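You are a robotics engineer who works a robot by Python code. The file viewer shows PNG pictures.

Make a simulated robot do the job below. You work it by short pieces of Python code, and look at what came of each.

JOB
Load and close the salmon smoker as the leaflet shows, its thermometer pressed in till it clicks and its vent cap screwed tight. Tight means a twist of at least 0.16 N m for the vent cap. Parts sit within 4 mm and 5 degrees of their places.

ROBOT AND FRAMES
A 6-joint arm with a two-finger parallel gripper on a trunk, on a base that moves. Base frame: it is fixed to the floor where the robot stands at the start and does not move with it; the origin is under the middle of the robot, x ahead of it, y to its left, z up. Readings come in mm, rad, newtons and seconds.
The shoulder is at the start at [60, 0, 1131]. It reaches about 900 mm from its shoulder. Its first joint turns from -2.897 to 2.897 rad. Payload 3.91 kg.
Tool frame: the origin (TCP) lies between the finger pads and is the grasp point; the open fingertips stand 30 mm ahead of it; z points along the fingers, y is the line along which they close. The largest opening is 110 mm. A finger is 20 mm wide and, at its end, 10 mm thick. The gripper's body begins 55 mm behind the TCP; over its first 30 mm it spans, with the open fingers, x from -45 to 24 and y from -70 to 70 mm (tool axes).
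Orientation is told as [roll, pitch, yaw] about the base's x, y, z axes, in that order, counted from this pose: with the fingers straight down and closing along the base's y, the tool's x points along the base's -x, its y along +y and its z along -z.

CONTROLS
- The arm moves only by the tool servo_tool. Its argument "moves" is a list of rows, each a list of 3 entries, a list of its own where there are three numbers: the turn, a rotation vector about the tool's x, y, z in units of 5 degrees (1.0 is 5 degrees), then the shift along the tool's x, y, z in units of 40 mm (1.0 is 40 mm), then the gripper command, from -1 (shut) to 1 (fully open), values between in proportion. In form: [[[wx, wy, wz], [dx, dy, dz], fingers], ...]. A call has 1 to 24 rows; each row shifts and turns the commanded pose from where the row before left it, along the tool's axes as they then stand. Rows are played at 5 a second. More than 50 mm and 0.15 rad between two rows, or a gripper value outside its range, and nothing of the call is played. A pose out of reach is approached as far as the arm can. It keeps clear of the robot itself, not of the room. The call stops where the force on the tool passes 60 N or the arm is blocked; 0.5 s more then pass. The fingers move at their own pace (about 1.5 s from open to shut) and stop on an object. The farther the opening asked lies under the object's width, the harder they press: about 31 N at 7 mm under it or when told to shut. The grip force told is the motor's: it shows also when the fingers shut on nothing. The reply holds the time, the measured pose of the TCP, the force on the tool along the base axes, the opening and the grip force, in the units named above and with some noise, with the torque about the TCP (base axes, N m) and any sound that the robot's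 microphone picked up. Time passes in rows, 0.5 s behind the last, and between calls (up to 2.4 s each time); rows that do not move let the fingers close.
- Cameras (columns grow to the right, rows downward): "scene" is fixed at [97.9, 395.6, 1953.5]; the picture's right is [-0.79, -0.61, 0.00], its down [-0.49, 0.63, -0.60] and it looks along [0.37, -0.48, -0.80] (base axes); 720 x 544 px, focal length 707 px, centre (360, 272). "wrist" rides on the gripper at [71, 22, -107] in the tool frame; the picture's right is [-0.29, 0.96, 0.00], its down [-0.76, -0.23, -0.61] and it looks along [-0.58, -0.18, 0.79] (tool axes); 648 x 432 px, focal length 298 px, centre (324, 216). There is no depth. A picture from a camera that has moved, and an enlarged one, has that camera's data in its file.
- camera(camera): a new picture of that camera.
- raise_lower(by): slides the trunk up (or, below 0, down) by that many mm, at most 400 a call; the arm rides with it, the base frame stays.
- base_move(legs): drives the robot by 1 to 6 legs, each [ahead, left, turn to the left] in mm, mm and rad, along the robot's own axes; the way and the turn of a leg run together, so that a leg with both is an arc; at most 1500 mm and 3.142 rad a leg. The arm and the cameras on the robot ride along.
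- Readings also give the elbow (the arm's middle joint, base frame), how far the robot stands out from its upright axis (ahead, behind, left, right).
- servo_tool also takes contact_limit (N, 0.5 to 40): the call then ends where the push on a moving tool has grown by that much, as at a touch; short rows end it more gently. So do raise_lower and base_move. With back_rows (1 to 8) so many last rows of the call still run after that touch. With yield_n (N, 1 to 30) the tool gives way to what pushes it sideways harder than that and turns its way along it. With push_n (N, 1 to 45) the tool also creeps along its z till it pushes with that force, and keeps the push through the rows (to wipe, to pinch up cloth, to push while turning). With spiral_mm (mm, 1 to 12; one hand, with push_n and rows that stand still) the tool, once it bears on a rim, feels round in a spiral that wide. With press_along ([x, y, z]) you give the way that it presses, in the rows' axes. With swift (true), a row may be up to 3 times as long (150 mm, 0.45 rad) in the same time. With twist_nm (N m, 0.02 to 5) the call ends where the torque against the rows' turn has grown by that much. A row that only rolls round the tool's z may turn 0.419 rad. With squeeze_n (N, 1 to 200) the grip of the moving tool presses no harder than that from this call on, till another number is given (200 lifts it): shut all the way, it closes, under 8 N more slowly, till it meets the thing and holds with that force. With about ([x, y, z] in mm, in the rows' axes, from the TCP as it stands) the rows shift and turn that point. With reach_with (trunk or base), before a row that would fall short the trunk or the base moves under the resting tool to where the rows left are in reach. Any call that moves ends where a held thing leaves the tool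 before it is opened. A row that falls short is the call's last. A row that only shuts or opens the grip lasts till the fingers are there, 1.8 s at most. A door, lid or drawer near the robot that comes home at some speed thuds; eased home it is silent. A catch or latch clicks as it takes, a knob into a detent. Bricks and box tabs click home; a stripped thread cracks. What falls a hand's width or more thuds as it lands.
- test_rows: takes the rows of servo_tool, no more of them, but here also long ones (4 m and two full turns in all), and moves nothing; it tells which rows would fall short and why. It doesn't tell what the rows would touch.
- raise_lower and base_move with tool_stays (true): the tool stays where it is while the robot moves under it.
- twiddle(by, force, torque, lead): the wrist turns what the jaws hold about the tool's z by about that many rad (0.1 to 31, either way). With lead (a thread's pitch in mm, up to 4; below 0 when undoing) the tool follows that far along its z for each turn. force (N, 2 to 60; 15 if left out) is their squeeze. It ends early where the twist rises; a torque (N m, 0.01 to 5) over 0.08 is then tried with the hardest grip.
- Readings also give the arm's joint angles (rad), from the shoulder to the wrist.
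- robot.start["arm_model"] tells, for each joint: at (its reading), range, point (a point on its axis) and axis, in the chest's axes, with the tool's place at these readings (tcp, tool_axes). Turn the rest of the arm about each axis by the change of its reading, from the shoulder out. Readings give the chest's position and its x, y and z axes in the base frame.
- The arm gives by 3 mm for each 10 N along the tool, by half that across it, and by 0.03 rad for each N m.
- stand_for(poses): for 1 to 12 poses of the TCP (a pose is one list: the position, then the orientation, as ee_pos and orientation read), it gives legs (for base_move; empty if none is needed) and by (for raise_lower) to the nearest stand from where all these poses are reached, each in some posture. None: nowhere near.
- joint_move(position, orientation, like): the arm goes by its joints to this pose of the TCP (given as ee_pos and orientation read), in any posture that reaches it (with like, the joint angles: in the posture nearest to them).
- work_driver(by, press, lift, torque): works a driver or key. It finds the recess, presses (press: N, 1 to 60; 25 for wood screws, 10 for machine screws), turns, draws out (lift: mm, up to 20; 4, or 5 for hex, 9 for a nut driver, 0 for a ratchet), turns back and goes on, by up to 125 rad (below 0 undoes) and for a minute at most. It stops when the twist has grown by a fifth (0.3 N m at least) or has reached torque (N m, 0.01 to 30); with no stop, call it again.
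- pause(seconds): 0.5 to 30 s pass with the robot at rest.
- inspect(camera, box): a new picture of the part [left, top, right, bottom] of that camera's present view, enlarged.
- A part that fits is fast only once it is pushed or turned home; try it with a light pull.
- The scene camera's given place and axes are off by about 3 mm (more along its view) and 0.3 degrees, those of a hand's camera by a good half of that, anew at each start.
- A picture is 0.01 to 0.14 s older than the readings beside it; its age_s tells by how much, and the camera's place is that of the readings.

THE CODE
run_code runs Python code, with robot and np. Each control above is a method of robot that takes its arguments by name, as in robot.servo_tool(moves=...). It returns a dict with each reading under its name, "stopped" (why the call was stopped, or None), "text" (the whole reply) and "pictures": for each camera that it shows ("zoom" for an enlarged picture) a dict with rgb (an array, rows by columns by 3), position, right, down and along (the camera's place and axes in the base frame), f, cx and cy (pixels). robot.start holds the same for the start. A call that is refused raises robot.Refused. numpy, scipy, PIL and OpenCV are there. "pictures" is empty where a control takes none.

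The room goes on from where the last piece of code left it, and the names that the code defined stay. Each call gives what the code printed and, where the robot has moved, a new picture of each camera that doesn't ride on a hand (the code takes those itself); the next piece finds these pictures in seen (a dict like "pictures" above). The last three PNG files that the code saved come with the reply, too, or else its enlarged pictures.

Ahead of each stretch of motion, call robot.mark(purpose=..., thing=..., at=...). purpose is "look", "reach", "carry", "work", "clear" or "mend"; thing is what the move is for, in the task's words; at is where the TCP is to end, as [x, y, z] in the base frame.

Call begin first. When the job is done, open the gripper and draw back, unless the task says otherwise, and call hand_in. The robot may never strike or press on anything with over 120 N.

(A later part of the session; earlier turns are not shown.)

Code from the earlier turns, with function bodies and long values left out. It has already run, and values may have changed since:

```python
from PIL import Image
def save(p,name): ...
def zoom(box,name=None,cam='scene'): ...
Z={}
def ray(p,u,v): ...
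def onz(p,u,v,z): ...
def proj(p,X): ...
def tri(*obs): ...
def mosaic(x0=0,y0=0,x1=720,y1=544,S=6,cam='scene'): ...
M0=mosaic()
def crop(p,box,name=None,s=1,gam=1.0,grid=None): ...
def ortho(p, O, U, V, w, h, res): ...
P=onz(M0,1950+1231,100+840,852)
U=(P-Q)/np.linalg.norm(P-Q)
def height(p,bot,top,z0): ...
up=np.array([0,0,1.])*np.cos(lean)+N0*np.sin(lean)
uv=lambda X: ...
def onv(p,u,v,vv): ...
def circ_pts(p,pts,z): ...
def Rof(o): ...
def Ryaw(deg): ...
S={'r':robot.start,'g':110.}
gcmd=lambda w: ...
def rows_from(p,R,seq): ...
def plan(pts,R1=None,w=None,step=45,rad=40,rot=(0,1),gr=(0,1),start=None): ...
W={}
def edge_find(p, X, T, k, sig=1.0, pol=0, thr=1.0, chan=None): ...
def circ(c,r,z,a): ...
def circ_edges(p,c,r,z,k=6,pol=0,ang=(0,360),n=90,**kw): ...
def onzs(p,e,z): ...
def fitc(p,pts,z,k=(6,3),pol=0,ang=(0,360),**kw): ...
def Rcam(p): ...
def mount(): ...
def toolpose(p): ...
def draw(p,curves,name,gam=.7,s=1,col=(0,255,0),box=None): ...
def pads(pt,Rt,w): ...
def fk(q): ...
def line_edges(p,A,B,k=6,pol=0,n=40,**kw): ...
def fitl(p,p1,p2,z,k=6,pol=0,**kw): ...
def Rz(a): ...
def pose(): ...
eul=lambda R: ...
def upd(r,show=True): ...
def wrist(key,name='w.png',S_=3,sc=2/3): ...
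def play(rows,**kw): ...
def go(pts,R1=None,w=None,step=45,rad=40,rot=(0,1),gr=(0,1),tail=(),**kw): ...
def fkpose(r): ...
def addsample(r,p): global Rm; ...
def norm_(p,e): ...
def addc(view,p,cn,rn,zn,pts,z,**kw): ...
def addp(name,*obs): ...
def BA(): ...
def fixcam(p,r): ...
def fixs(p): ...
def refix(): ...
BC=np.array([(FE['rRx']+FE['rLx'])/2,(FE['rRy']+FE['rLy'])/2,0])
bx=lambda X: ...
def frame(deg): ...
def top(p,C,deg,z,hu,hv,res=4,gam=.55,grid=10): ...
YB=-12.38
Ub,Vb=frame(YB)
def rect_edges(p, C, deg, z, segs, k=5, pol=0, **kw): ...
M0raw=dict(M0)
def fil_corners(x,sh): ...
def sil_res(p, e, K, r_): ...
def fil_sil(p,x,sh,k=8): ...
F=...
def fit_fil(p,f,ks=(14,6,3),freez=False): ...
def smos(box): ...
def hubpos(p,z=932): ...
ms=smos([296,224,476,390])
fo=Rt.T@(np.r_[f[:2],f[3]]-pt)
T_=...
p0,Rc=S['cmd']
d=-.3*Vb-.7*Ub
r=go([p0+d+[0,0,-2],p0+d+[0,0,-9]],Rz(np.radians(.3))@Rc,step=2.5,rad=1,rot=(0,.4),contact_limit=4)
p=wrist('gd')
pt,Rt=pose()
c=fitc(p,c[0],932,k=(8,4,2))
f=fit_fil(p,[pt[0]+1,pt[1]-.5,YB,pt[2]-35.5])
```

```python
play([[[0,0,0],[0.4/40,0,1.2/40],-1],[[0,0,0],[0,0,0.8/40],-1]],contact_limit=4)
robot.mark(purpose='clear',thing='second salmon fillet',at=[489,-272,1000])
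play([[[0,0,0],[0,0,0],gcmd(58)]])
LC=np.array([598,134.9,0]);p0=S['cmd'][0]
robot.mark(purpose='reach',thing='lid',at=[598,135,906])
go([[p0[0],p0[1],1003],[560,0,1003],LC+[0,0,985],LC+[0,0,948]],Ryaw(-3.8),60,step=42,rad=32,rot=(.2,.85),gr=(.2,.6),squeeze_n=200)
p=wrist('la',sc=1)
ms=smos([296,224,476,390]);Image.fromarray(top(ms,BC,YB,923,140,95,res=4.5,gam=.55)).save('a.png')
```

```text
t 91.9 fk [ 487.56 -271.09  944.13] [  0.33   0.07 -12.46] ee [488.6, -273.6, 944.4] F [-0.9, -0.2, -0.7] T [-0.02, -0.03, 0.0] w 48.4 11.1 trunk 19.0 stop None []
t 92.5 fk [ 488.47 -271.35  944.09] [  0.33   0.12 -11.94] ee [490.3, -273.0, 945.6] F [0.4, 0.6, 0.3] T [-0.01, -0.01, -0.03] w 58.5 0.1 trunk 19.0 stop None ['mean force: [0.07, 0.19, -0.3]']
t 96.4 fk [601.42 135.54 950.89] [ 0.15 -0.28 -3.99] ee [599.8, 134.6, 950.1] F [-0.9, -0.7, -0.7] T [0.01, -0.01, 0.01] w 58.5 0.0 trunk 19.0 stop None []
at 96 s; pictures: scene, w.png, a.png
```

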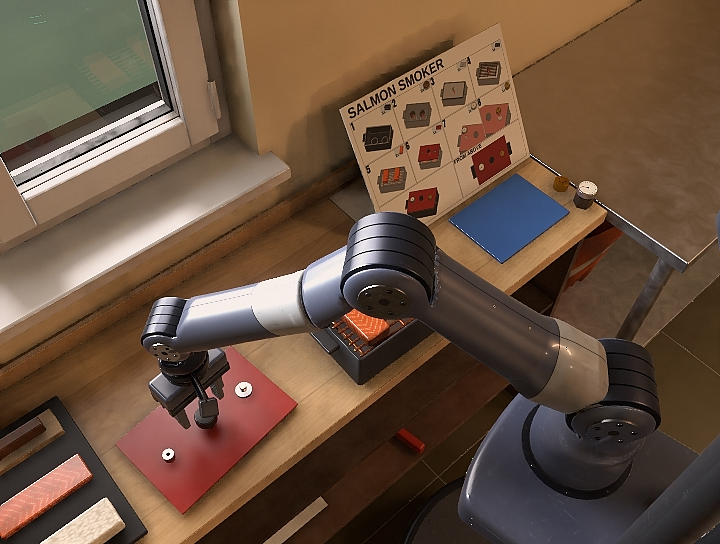

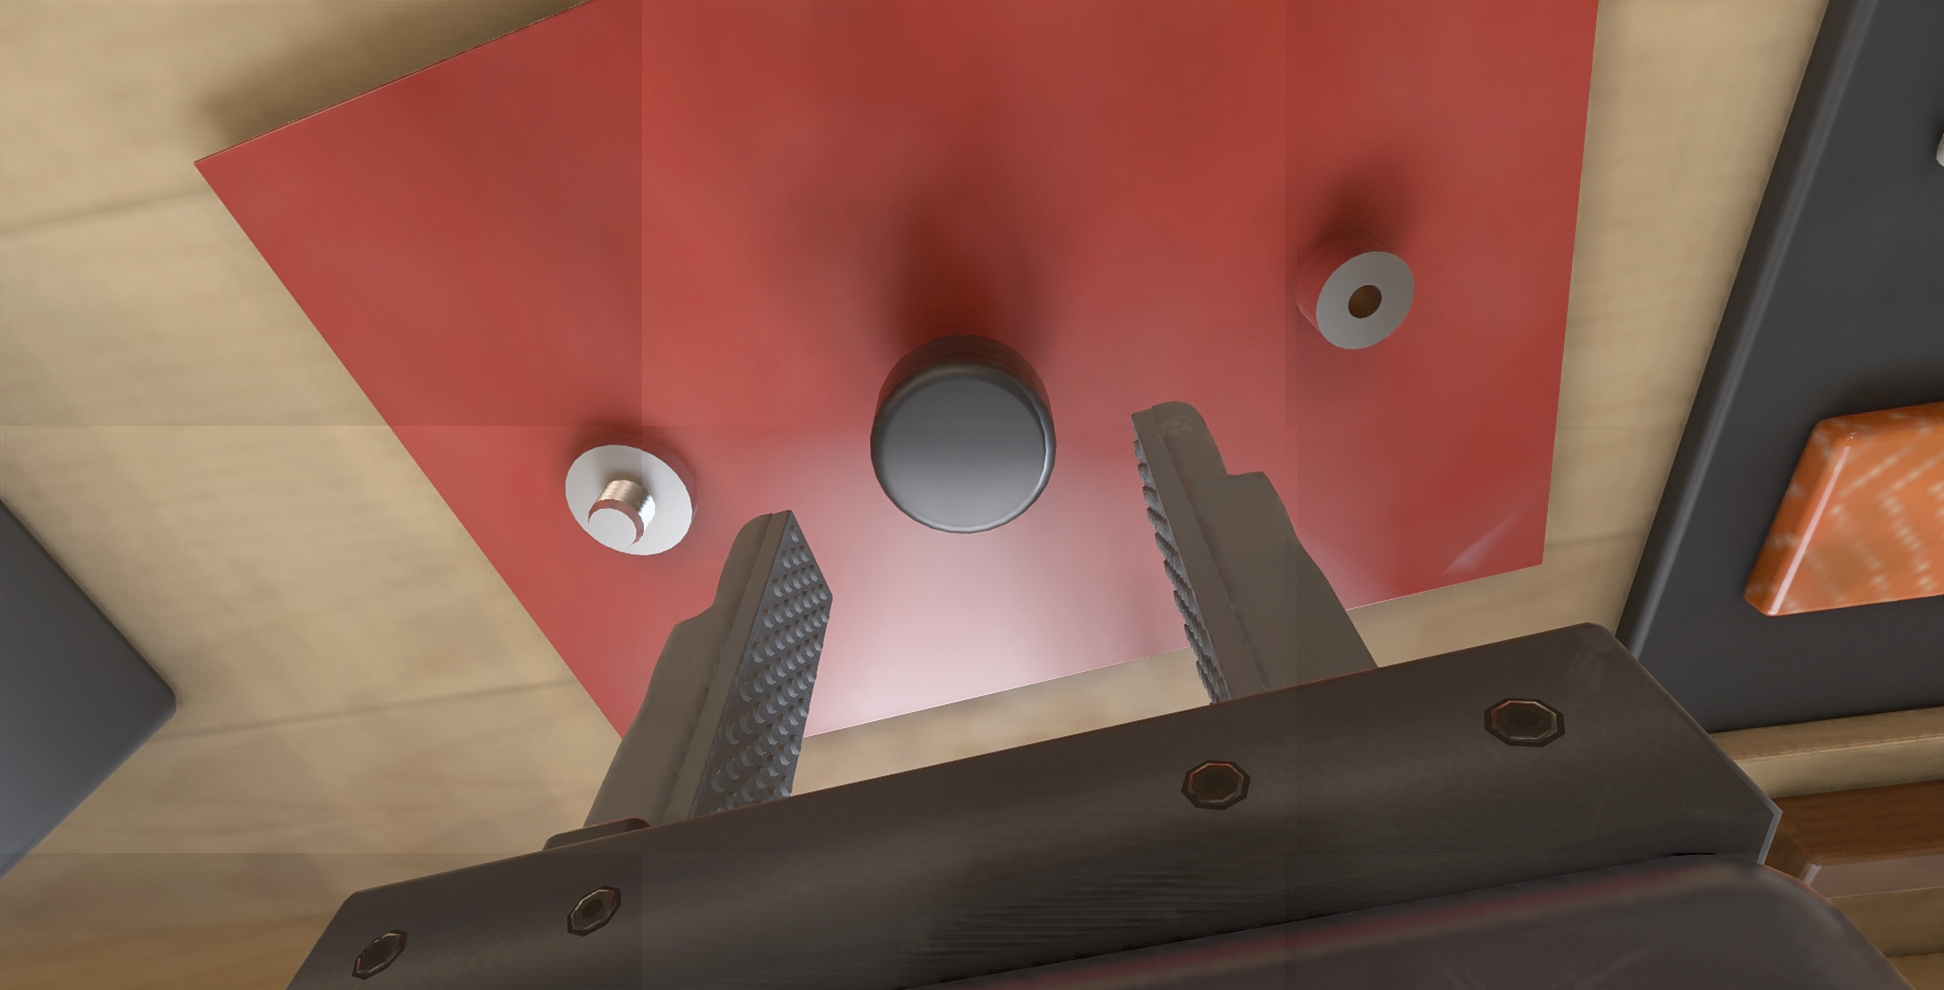

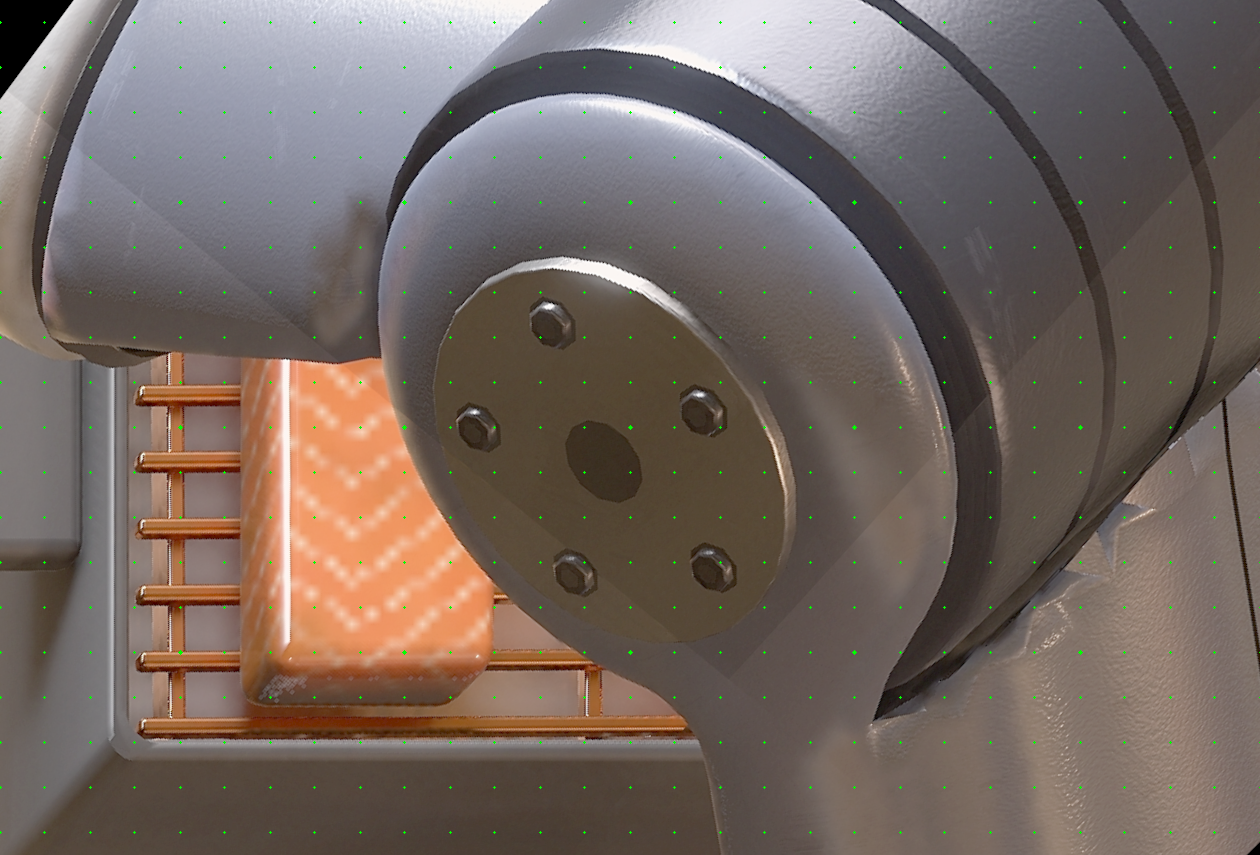

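```python
def o2s(px,py,C=[604,137],deg=-4,z=869.3,hu=145,hv=105,res=4.4,q=M0):
    U_,V_=frame(deg);return proj(q,np.array([*C,z])+(px/res-hu)*U_+(hv-py/res)*V_)
for nm,wv,sv in [('cornFR',(194.5,163),(1199,857)),('cornBL',(1543,564),(99,117.5)),('socket',(1364.5,301),(305,458)),('stud',(612.5,526.5),(1023,448))]:
    print(nm,tri((p,*wv),(M0,*o2s(*sv))))
for z in (869.3,870,871):
    A_,B_=onz(p,194.5,163,z),onz(p,1543,564,z);print(z,(A_+B_)/2,np.linalg.norm(A_-B_))
for z in (882,883,884,885): print(z,fitc(p,[(1316,310),(1375,251),(1414,290),(1355,349)],z,k=(3,2))[::2],fitc(p,[(1348,303),(1367,285),(1382,298),(1362,318)],z,k=(3,2))[0])
for z in (875,876,877): print(z,fitc(p,[(566,490),(620,445),(692,510),(645,554)],z,k=(3,2))[::2])
for z in (897,899,901): print(z,fitc(p,[(871,450),(963,533),(1056,450)],z,k=(3,2),ang=(-100,70))[::2])
crop(fixcam(zoom([170,135,278,207],None,'wrist'),S['r']),[50,30,450,330],'a.png',s=2.5);
```

```text
cornFR (array([506.65,  14.93, 867.54]), [0.61, 0.61])
cornBL (array([690.64, 253.52, 871.  ]), [0.9, 0.9])
socket (array([604.63, 214.7 , 883.05]), [0.91, 0.91])
stud (array([594.26,  54.33, 885.81]), [0.85, 0.85])
869.3 [600.18 134.93 869.3 ] 302.47654039042584
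870 [599.92 135.03 870.  ] 301.3603272321417
871 [599.56 135.17 871.  ] 299.76573700602154
882 (array([606.25, 215.25,   9.14]), (90, 0.03)) [606.26 215.27   3.11]
883 (array([605.82, 214.95,   9.09]), (90, 0.03)) [605.83 214.97   3.09]
884 (array([605.4 , 214.65,   9.04]), (90, 0.03)) [605.4  214.67   3.07]
885 (array([604.97, 214.34,   8.99]), (90, 0.03)) [604.98 214.37   3.05]
875 (array([595.14,  54.39,  14.14]), (90, 0.03))
876 (array([594.79,  54.97,  14.06]), (90, 0.03))
877 (array([594.44,  55.56,  13.99]), (90, 0.03))
897 (array([601.56, 134.26,  18.01]), (88, 0.05))
899 (array([600.69, 134.6 ,  17.79]), (88, 0.05))
901 (array([599.81, 134.94,  17.57]), (88, 0.05))
at 96 s; pictures: a.png
```

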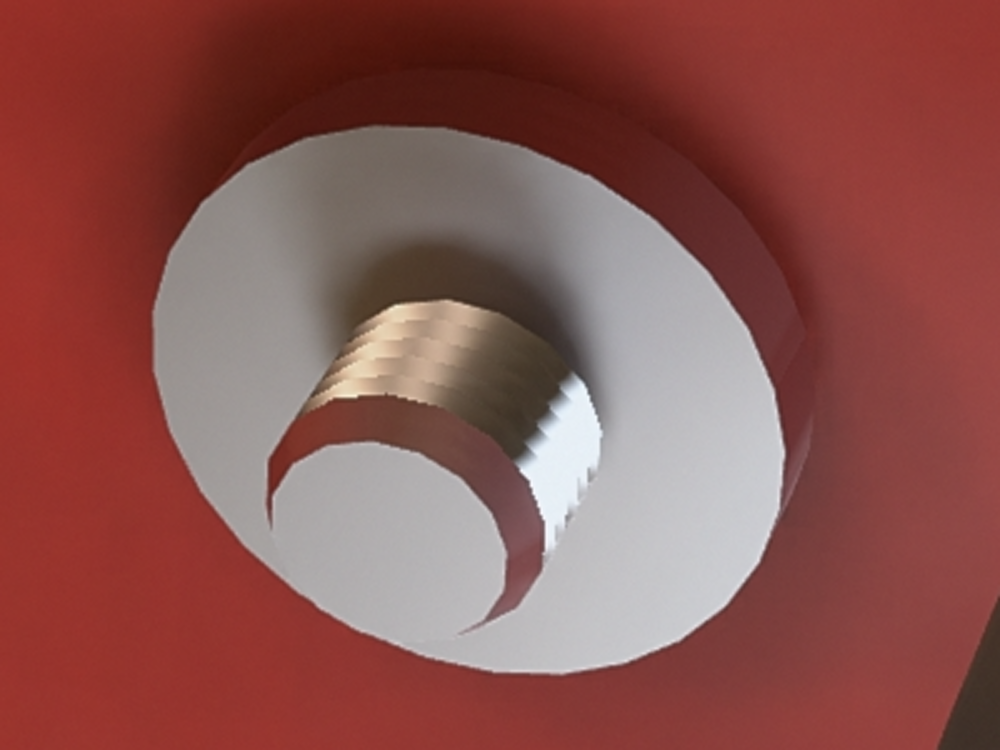

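```python
p0,Rc=S['cmd'];d=np.array([599.9,135.0,907.5])-pose()[0];d[:2]*=.7
go([p0+d],step=16)
r=play([[[0,0,0],[0,0,0],gcmd(25)]]);zl_=pose()[0][2]-870
p=wrist('lb',None)
if 32<r['grip_width']<38:
    p0=S['cmd'][0];T_=BC-150*Ub+10*Vb
    robot.mark(purpose='carry',thing='lid',at=[BC[0],BC[1],988])
    go([[p0[0]-3,p0[1]-3,1015],T_+[0,0,1015]],Ryaw(-9.5),step=28,rad=35,rot=(.3,1))
    p=wrist('lc',sc=1)
    ms=smos([330,215,476,350]);Image.fromarray(top(ms,BC,YB,923,140,95,res=4.5,gam=.55)).save('a.png')
```

```text
t 97.5 fk [598.27 133.63 907.76] [ 0.08 -0.18 -3.94] ee [597.5, 132.2, 907.2] F [-0.4, 0.5, 1.2] T [-0.04, -0.03, -0.01] w 58.5 0.2 trunk 19.0 stop None []
t 98.2 fk [597.9  133.79 906.59] [-0.05  0.   -3.93] ee [597.9, 133.5, 906.9] F [-1.5, 0.8, -0.2] T [-0.03, 0.01, -0.03] w 35.4 30.6 trunk 19.0 stop None ['mean force: [-0.14, 0.31, 0.15]']
t 101.3 fk [ 546.44  -73.87 1016.42] [-0.08 -0.19 -9.54] ee [545.7, -74.6, 1015.3] F [0.7, -0.2, -5.6] T [0.02, -0.01, -0.03] w 35.3 30.4 trunk 19.0 stop None []
at 101 s; pictures: scene, w.png, a.png
```

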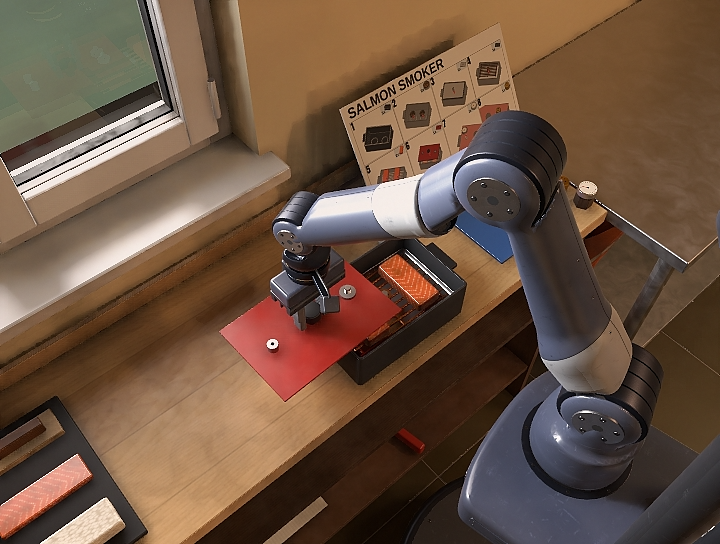

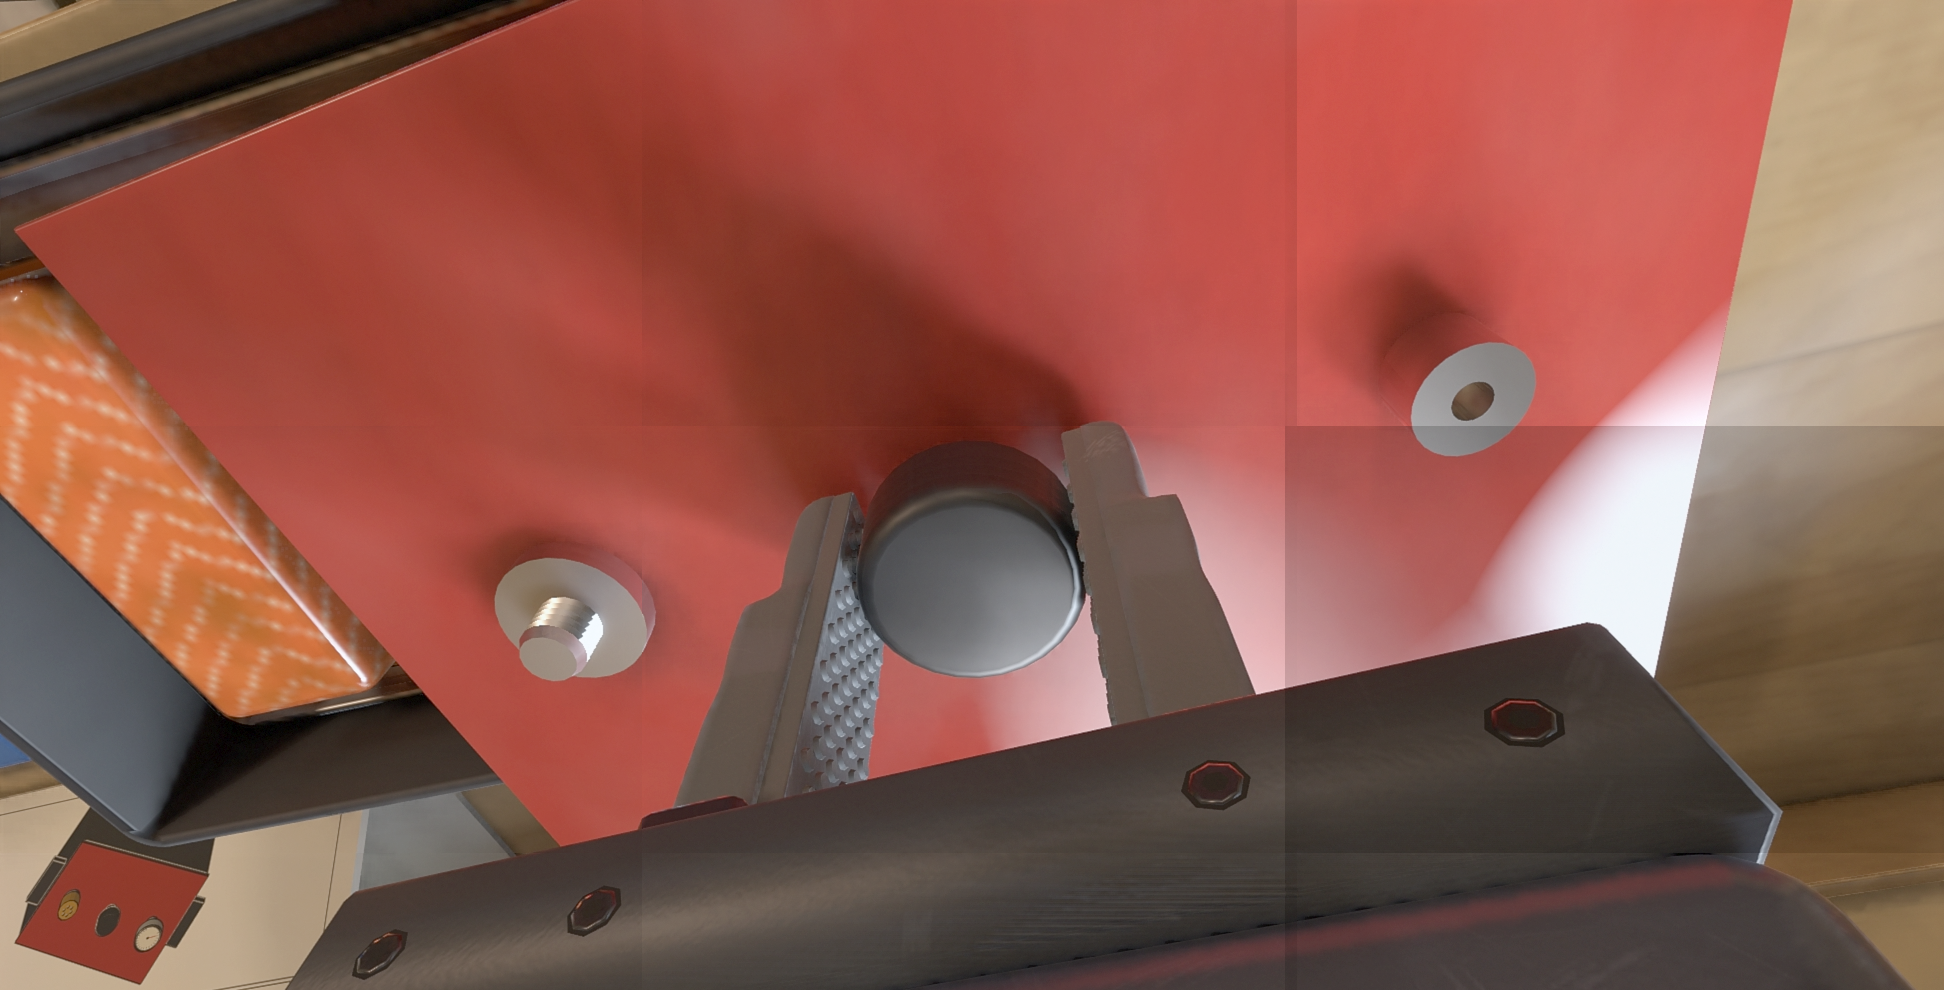

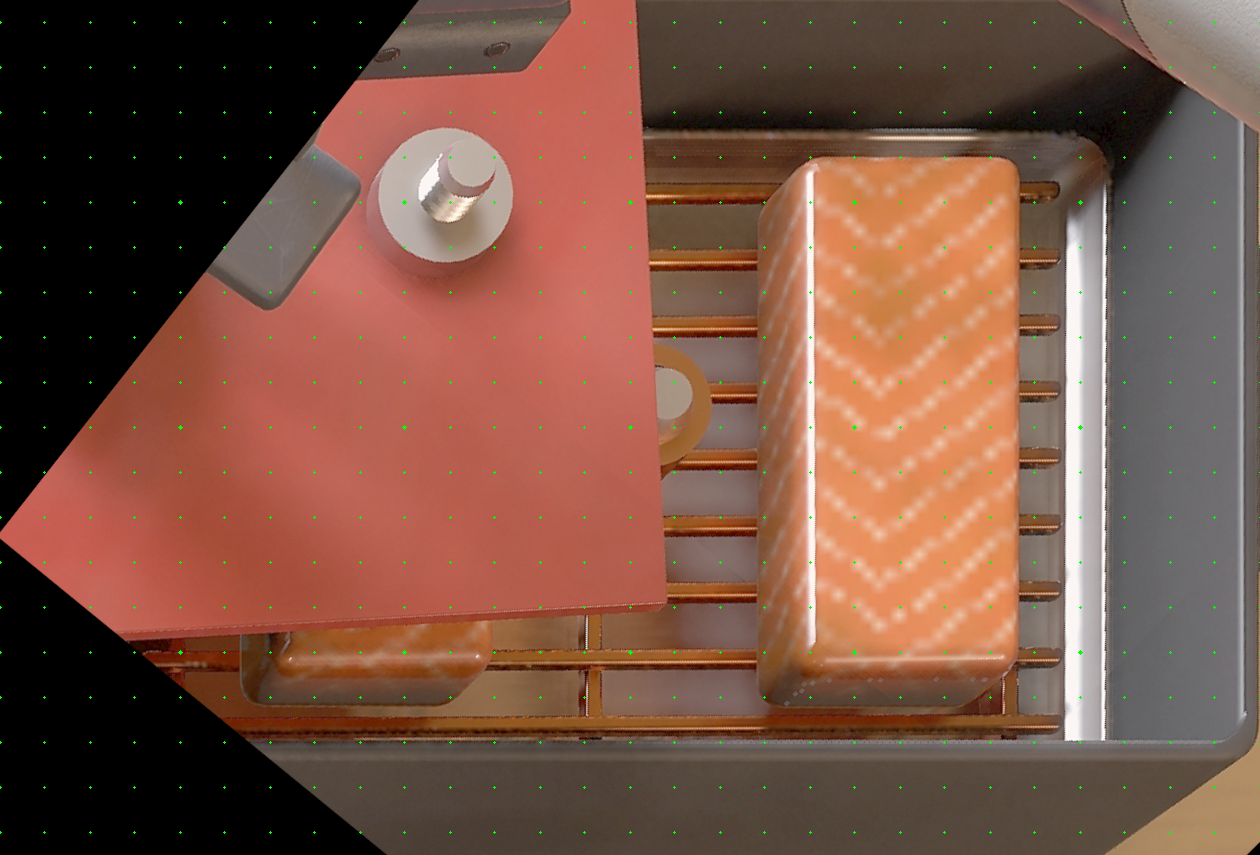

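```python
def lidpose(p,zt):
    a=fitc(p,[(1411,415),(1490,342),(1536,385),(1455,456)],zt+14,k=(4,2))[0];b=fitc(p,[(495,602),(550,558),(646,635),(600,677)],zt+6,k=(4,2))[0]
    C=(a[:2]+b[:2])/2;yaw=np.degrees(np.arctan2(b[0]-a[0],a[1]-b[1]));print('lid',bx(np.r_[C,zt]),'yaw',yaw,'sep',np.linalg.norm(a[:2]-b[:2]),a[2],b[2]);return C,yaw
pt,Rt=pose();C,yw=lidpose(p,pt[2]-zl_)
p0,Rc=S['cmd'];off=np.r_[C-pt[:2],0];print(off)
T_=BC-off+[-.3,.8,0]
go([T_+[0,0,1012],T_+[0,0,1001]],Rz(np.radians(YB-yw))@Rc,step=26,rad=12,rot=(0,.8))
p=wrist('ld',sc=1);pt,Rt=pose();C,yw=lidpose(p,pt[2]-zl_)
ms=smos([296,215,476,390]);crop(ms,[0,0,1080,1050],'a.png',gam=.6);
```

```text
lid [-148.97   13.85  979.83] yaw -9.26702863966812 sep 159.40616519231054 8.97402179338607 13.996685668042657
[ 0.74 -0.19  0.  ]
t 103.9 fk [ 501.34 -217.45 1002.99] [  0.26  -0.1  -12.57] ee [501.1, -218.3, 1004.3] F [0.2, -0.3, -6.8] T [0.0, 0.0, -0.02] w 35.3 30.4 trunk 19.0 stop None []
lid [  0.57   0.56 966.4 ] yaw -12.47910549790403 sep 159.217717025295 9.001625555357425 13.915138882165223
at 104 s; pictures: scene, w.png, a.png
```

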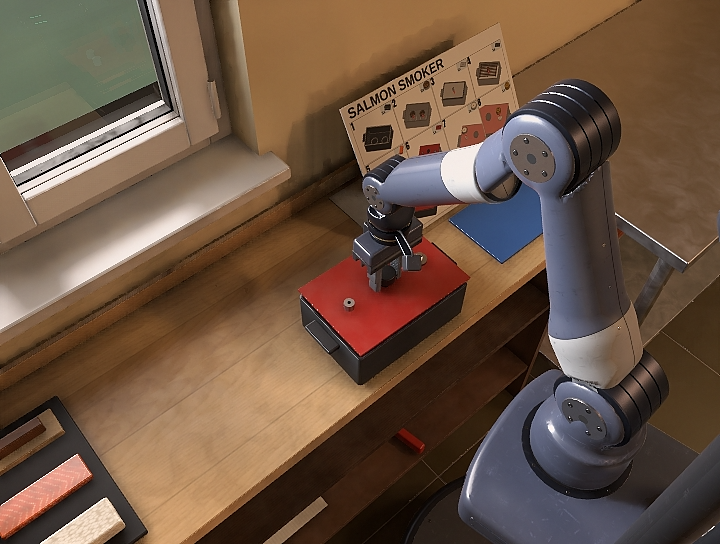

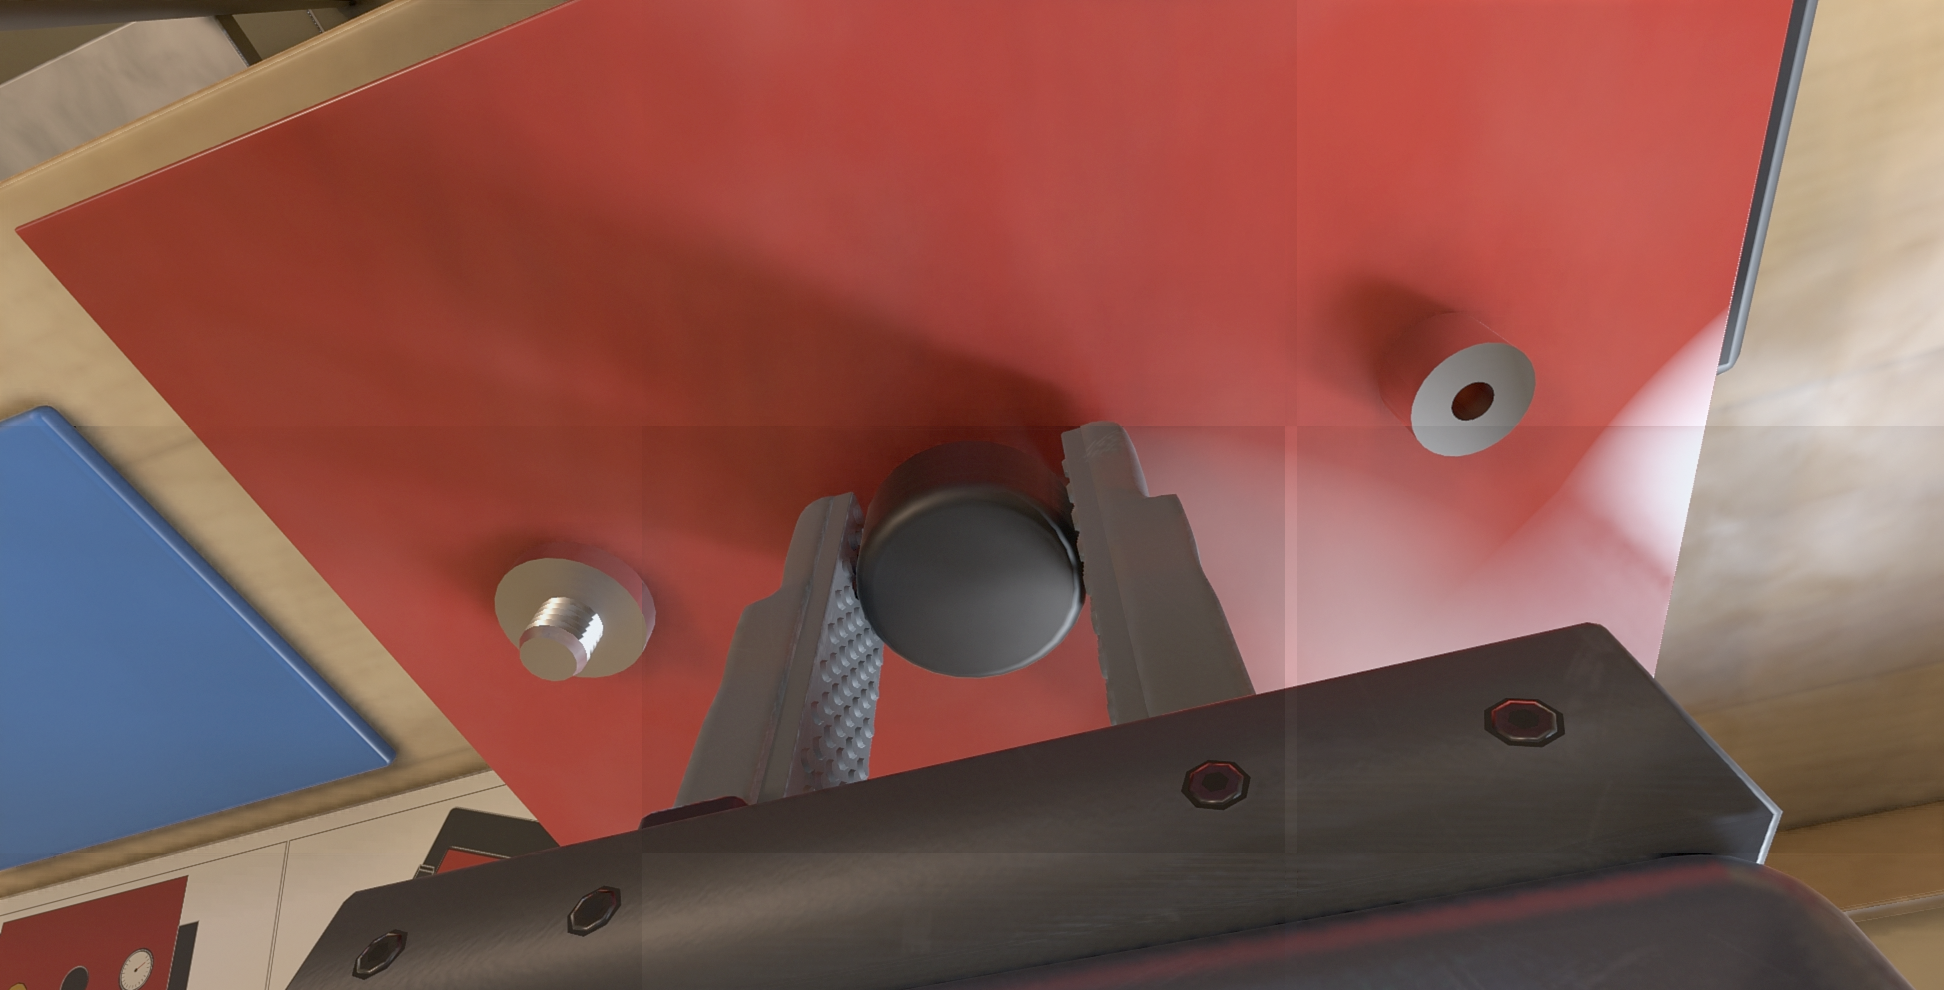

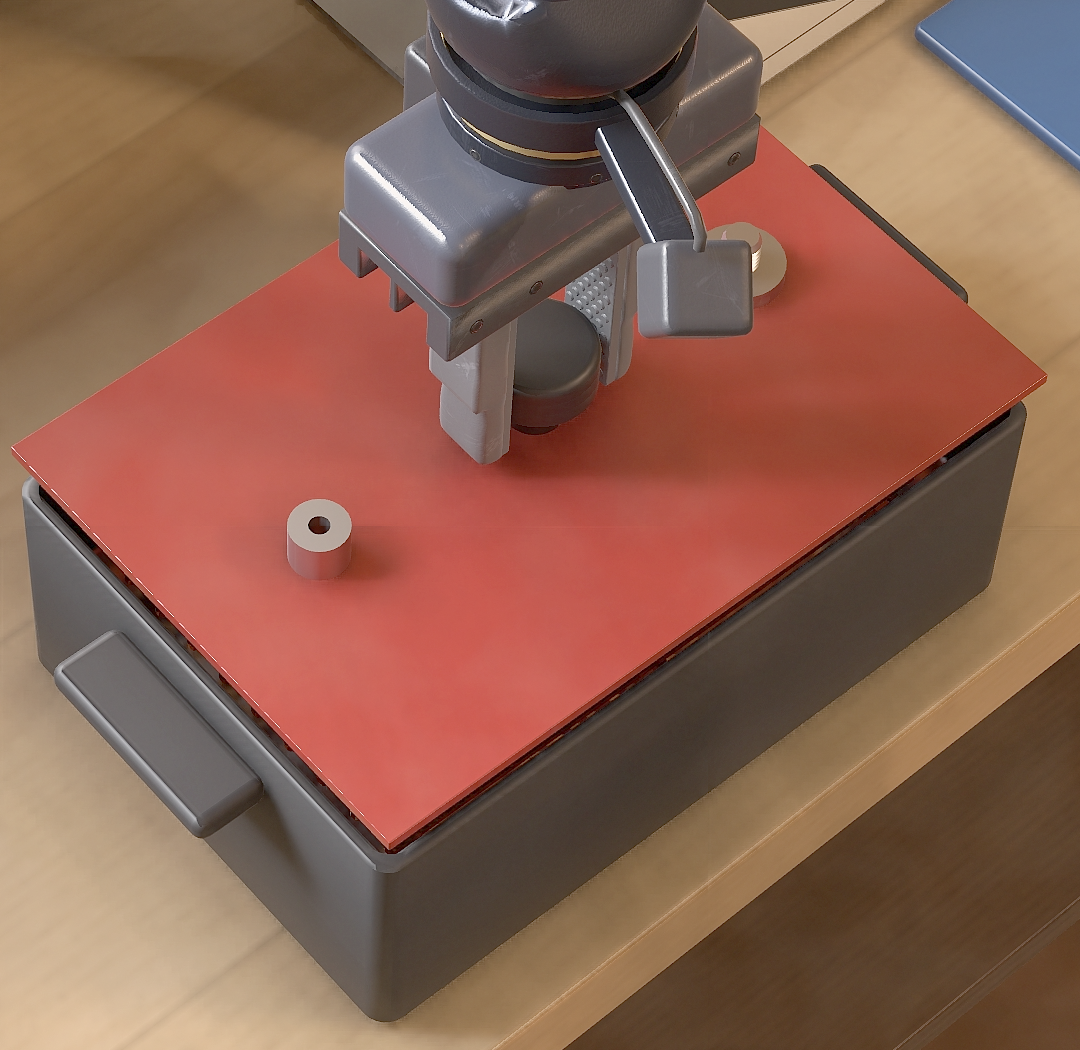

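```python
for z in (965,966,967):
    K=np.array([bx(onz(ms,*q,z)) for q in [(11,447.5),(392,843),(1047,374.5)]]);print(z,K[:,:2].ravel(),'centre',(K[0]+K[2])[:2]/2)
print('handle now');rect_edges(p,BC,YB,926,[('u',-150,-25,25)],k=14,pol=0,chan=(1,0,-1));print(bx(onz(p,1722,373,926)))
print('rc');q=W['rc'];rect_edges(q,BC,YB,926,[('u',-150,-25,25),('v',36,-146,-136)],k=14,chan=(1,0,-1));rect_edges(q,BC,YB,947,[('u',-125,45,70),('u',124.5,-70,-45),('v',-85,50,110)],k=10,chan=(1,0,-1))
print('board corner',[ (k,bx(onz(W[k],*u,865)),bx(onz(W[k],*v,865))) for k,u,v in [('ld',(46,406),(396,761)),('rc',(46,395),(395,754))]])
for k in ('ld','rc'): 
    print(k);rect_edges(W[k],BC,-11.4,857,[('v',-103,120,200)],k=12)
```

```text
965 [-123.73   85.22 -122.87  -84.64  125.78  -84.25] centre [1.03 0.49]
966 [-124.12   84.6  -123.26  -85.09  125.14  -84.7 ] centre [ 0.51 -0.05]
967 [-124.51   83.98 -123.65  -85.54  124.5   -85.14] centre [-0.01 -0.58]
handle now
u -150 none
[-153.88   39.87  926.  ]
rc
u -150 none
v 36 -> 39.20 at t=-142, yaw +0.08, inl 32/36
u -125 -> -125.61 at t=58, yaw -0.13, inl 40/40
u 124.5 -> 124.81 at t=-57, yaw +0.10, inl 34/40
v -85 -> -85.52 at t=80, yaw +0.02, inl 40/40
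board corner [('ld', array([259.44, -53.56, 865.  ]), array([257.64,  94.21, 865.  ])), ('rc', array([259.4 , -54.23, 865.  ]), array([256.96,  93.1 , 865.  ]))]
ld
v -103 -> -104.26 at t=152, yaw +0.09, inl 17/22
rc
v -103 -> -104.72 at t=158, yaw +0.21, inl 38/38
at 104 s; pictures: none, as the robot has not moved
```

```python
p0,Rc=S['cmd'];d=-.6*Vb-.4*Ub
r=go([p0+d+[0,0,-3],p0+d+[0,0,-20]],step=3,rad=1,contact_limit=8)
p=wrist('le');pt,Rt=pose();C,yw=lidpose(p,pt[2]-zl_)
ms=smos([296,215,476,390]);crop(ms,[0,0,1080,1050],'a.png',gam=.6);
```

```text
t 106.0 fk [ 501.09 -215.73  990.46] [  0.17  -0.11 -12.56] ee [501.2, -217.9, 988.8] F [-0.3, -0.2, -3.3] T [-0.35, 0.06, -0.08] w 35.3 30.3 trunk 19.0 stop stopped in row 8: the force on the tool changed by as much as was asked; the commanded pose now lies on the row's line, as far along as the tool got ["stopped in row 8: the force on the tool changed by as much as was asked; the commanded pose now lies on the row's line, as far along as the tool got"]
lid [ -0.85  -0.08 953.87] yaw -12.371540534721085 sep 159.257395689066 8.966918499873133 13.951527478956
at 106 s; pictures: scene, w.png, a.png
```

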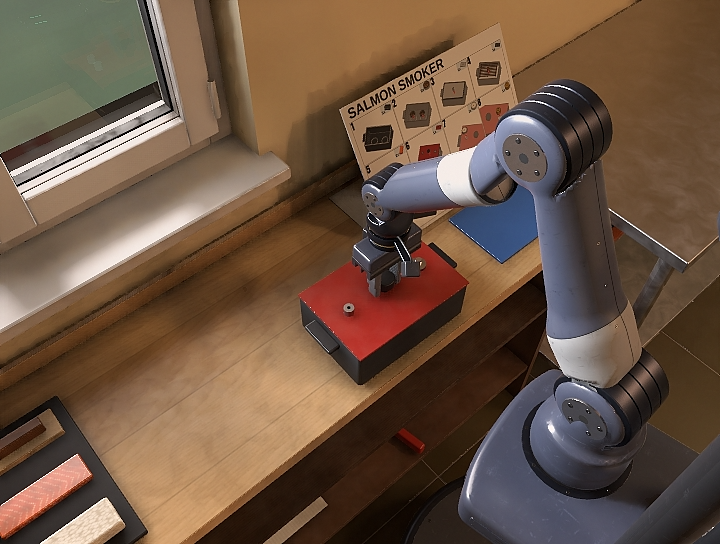

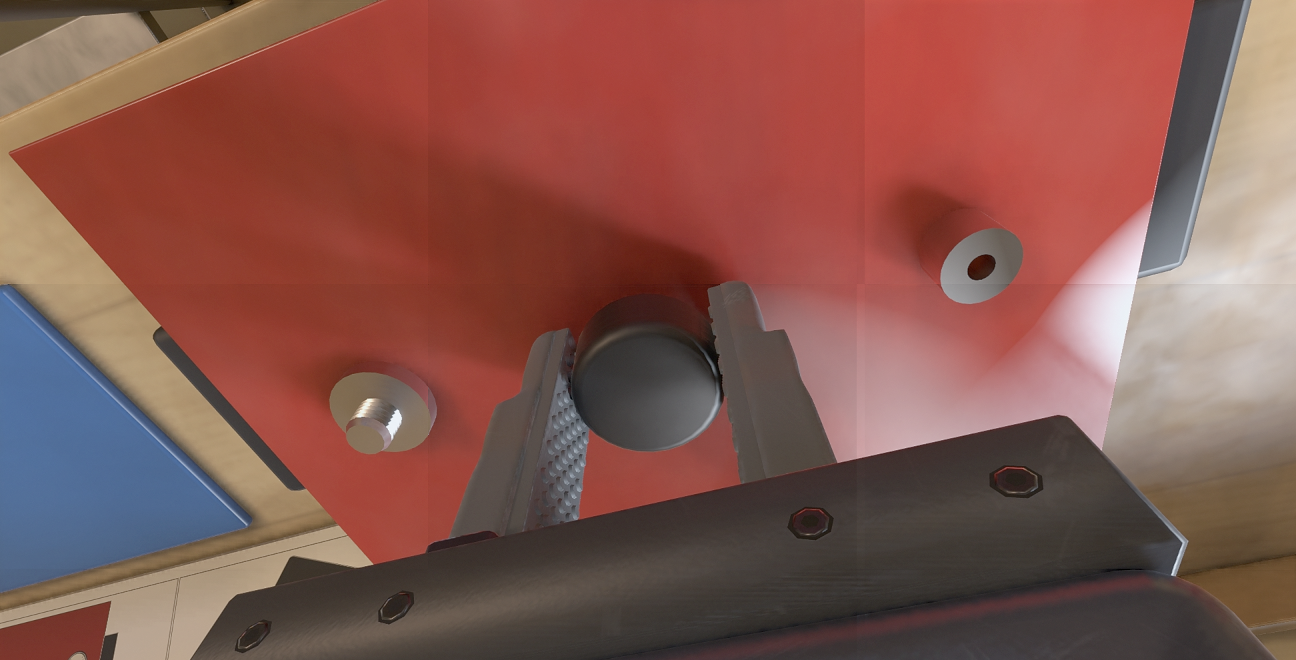

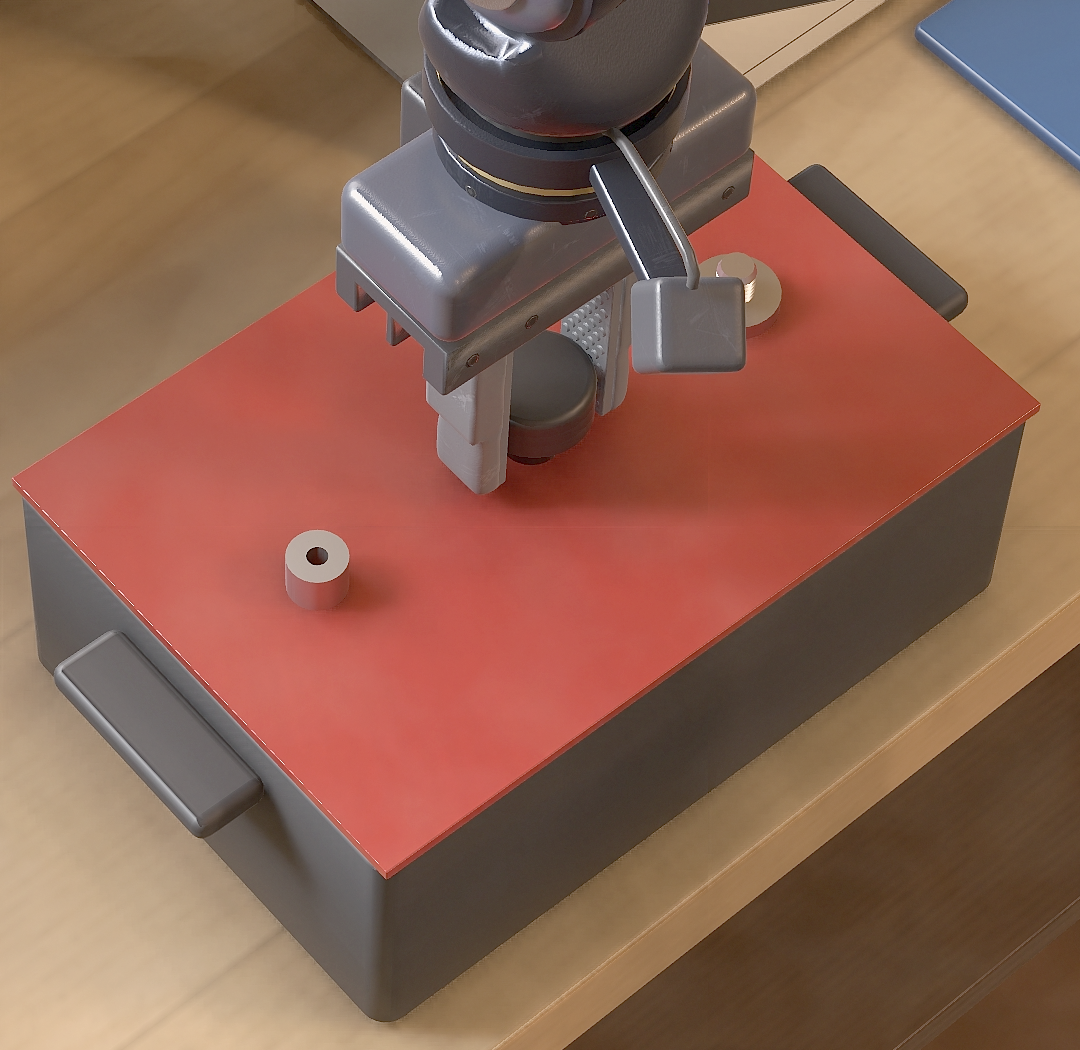

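```python
ga=W['ga'];zsm=Z['small']
print('dial',tri((ga,297,354),(W['fa'],39,488),(zsm,426,222)),tri((ga,297,354),(zsm,426,222)))
print('needle',tri((ga,377,403),(W['fa'],90,515),(zsm,379,211)))
print('holder foot',tri((ga,416,159),(W['fa'],140,358),(zsm,409,400)),'top',tri((ga,459,277),(W['fa'],144,441),(zsm,358,306)))
hs=np.mean([(555,557),(586,553),(613,575),(609,600),(579,604),(552,583)],0);print('cap',tri((ga,*hs),(zsm,218.5,161),(W['fa'],266.5,611.5)))
L7=ortho(M0raw,P-U*210+up*186,U,-up,205,92,7);Image.fromarray((255*(L7/255.)**.6).astype(np.uint8)).save('a.png')
L8=ortho(M0raw,P-U*175+up*85,U,-up,130,78,9);Image.fromarray((255*(L8/255.)**.6).astype(np.uint8)).save('b.png')
crop(W['gb'],[0,100,900,800],'c.png',gam=.7,s=1.3);
```

```text
dial (array([ 344.85, -713.58,  902.62]), [0.76, 1.63, 0.89]) (array([ 345.46, -713.75,  903.24]), [0.11, 0.11])
needle (array([ 356.45, -710.24,  902.09]), [0.82, 1.54, 0.76])
holder foot (array([ 329.59, -699.81,  856.82]), [0.75, 1.62, 0.99]) top (array([ 349.04, -692.53,  886.17]), [0.94, 1.44, 0.66])
cap (array([ 404.9 , -725.26,  878.12]), [1.23, 0.7, 1.77])
at 106 s; pictures: a.png, b.png, c.png
```

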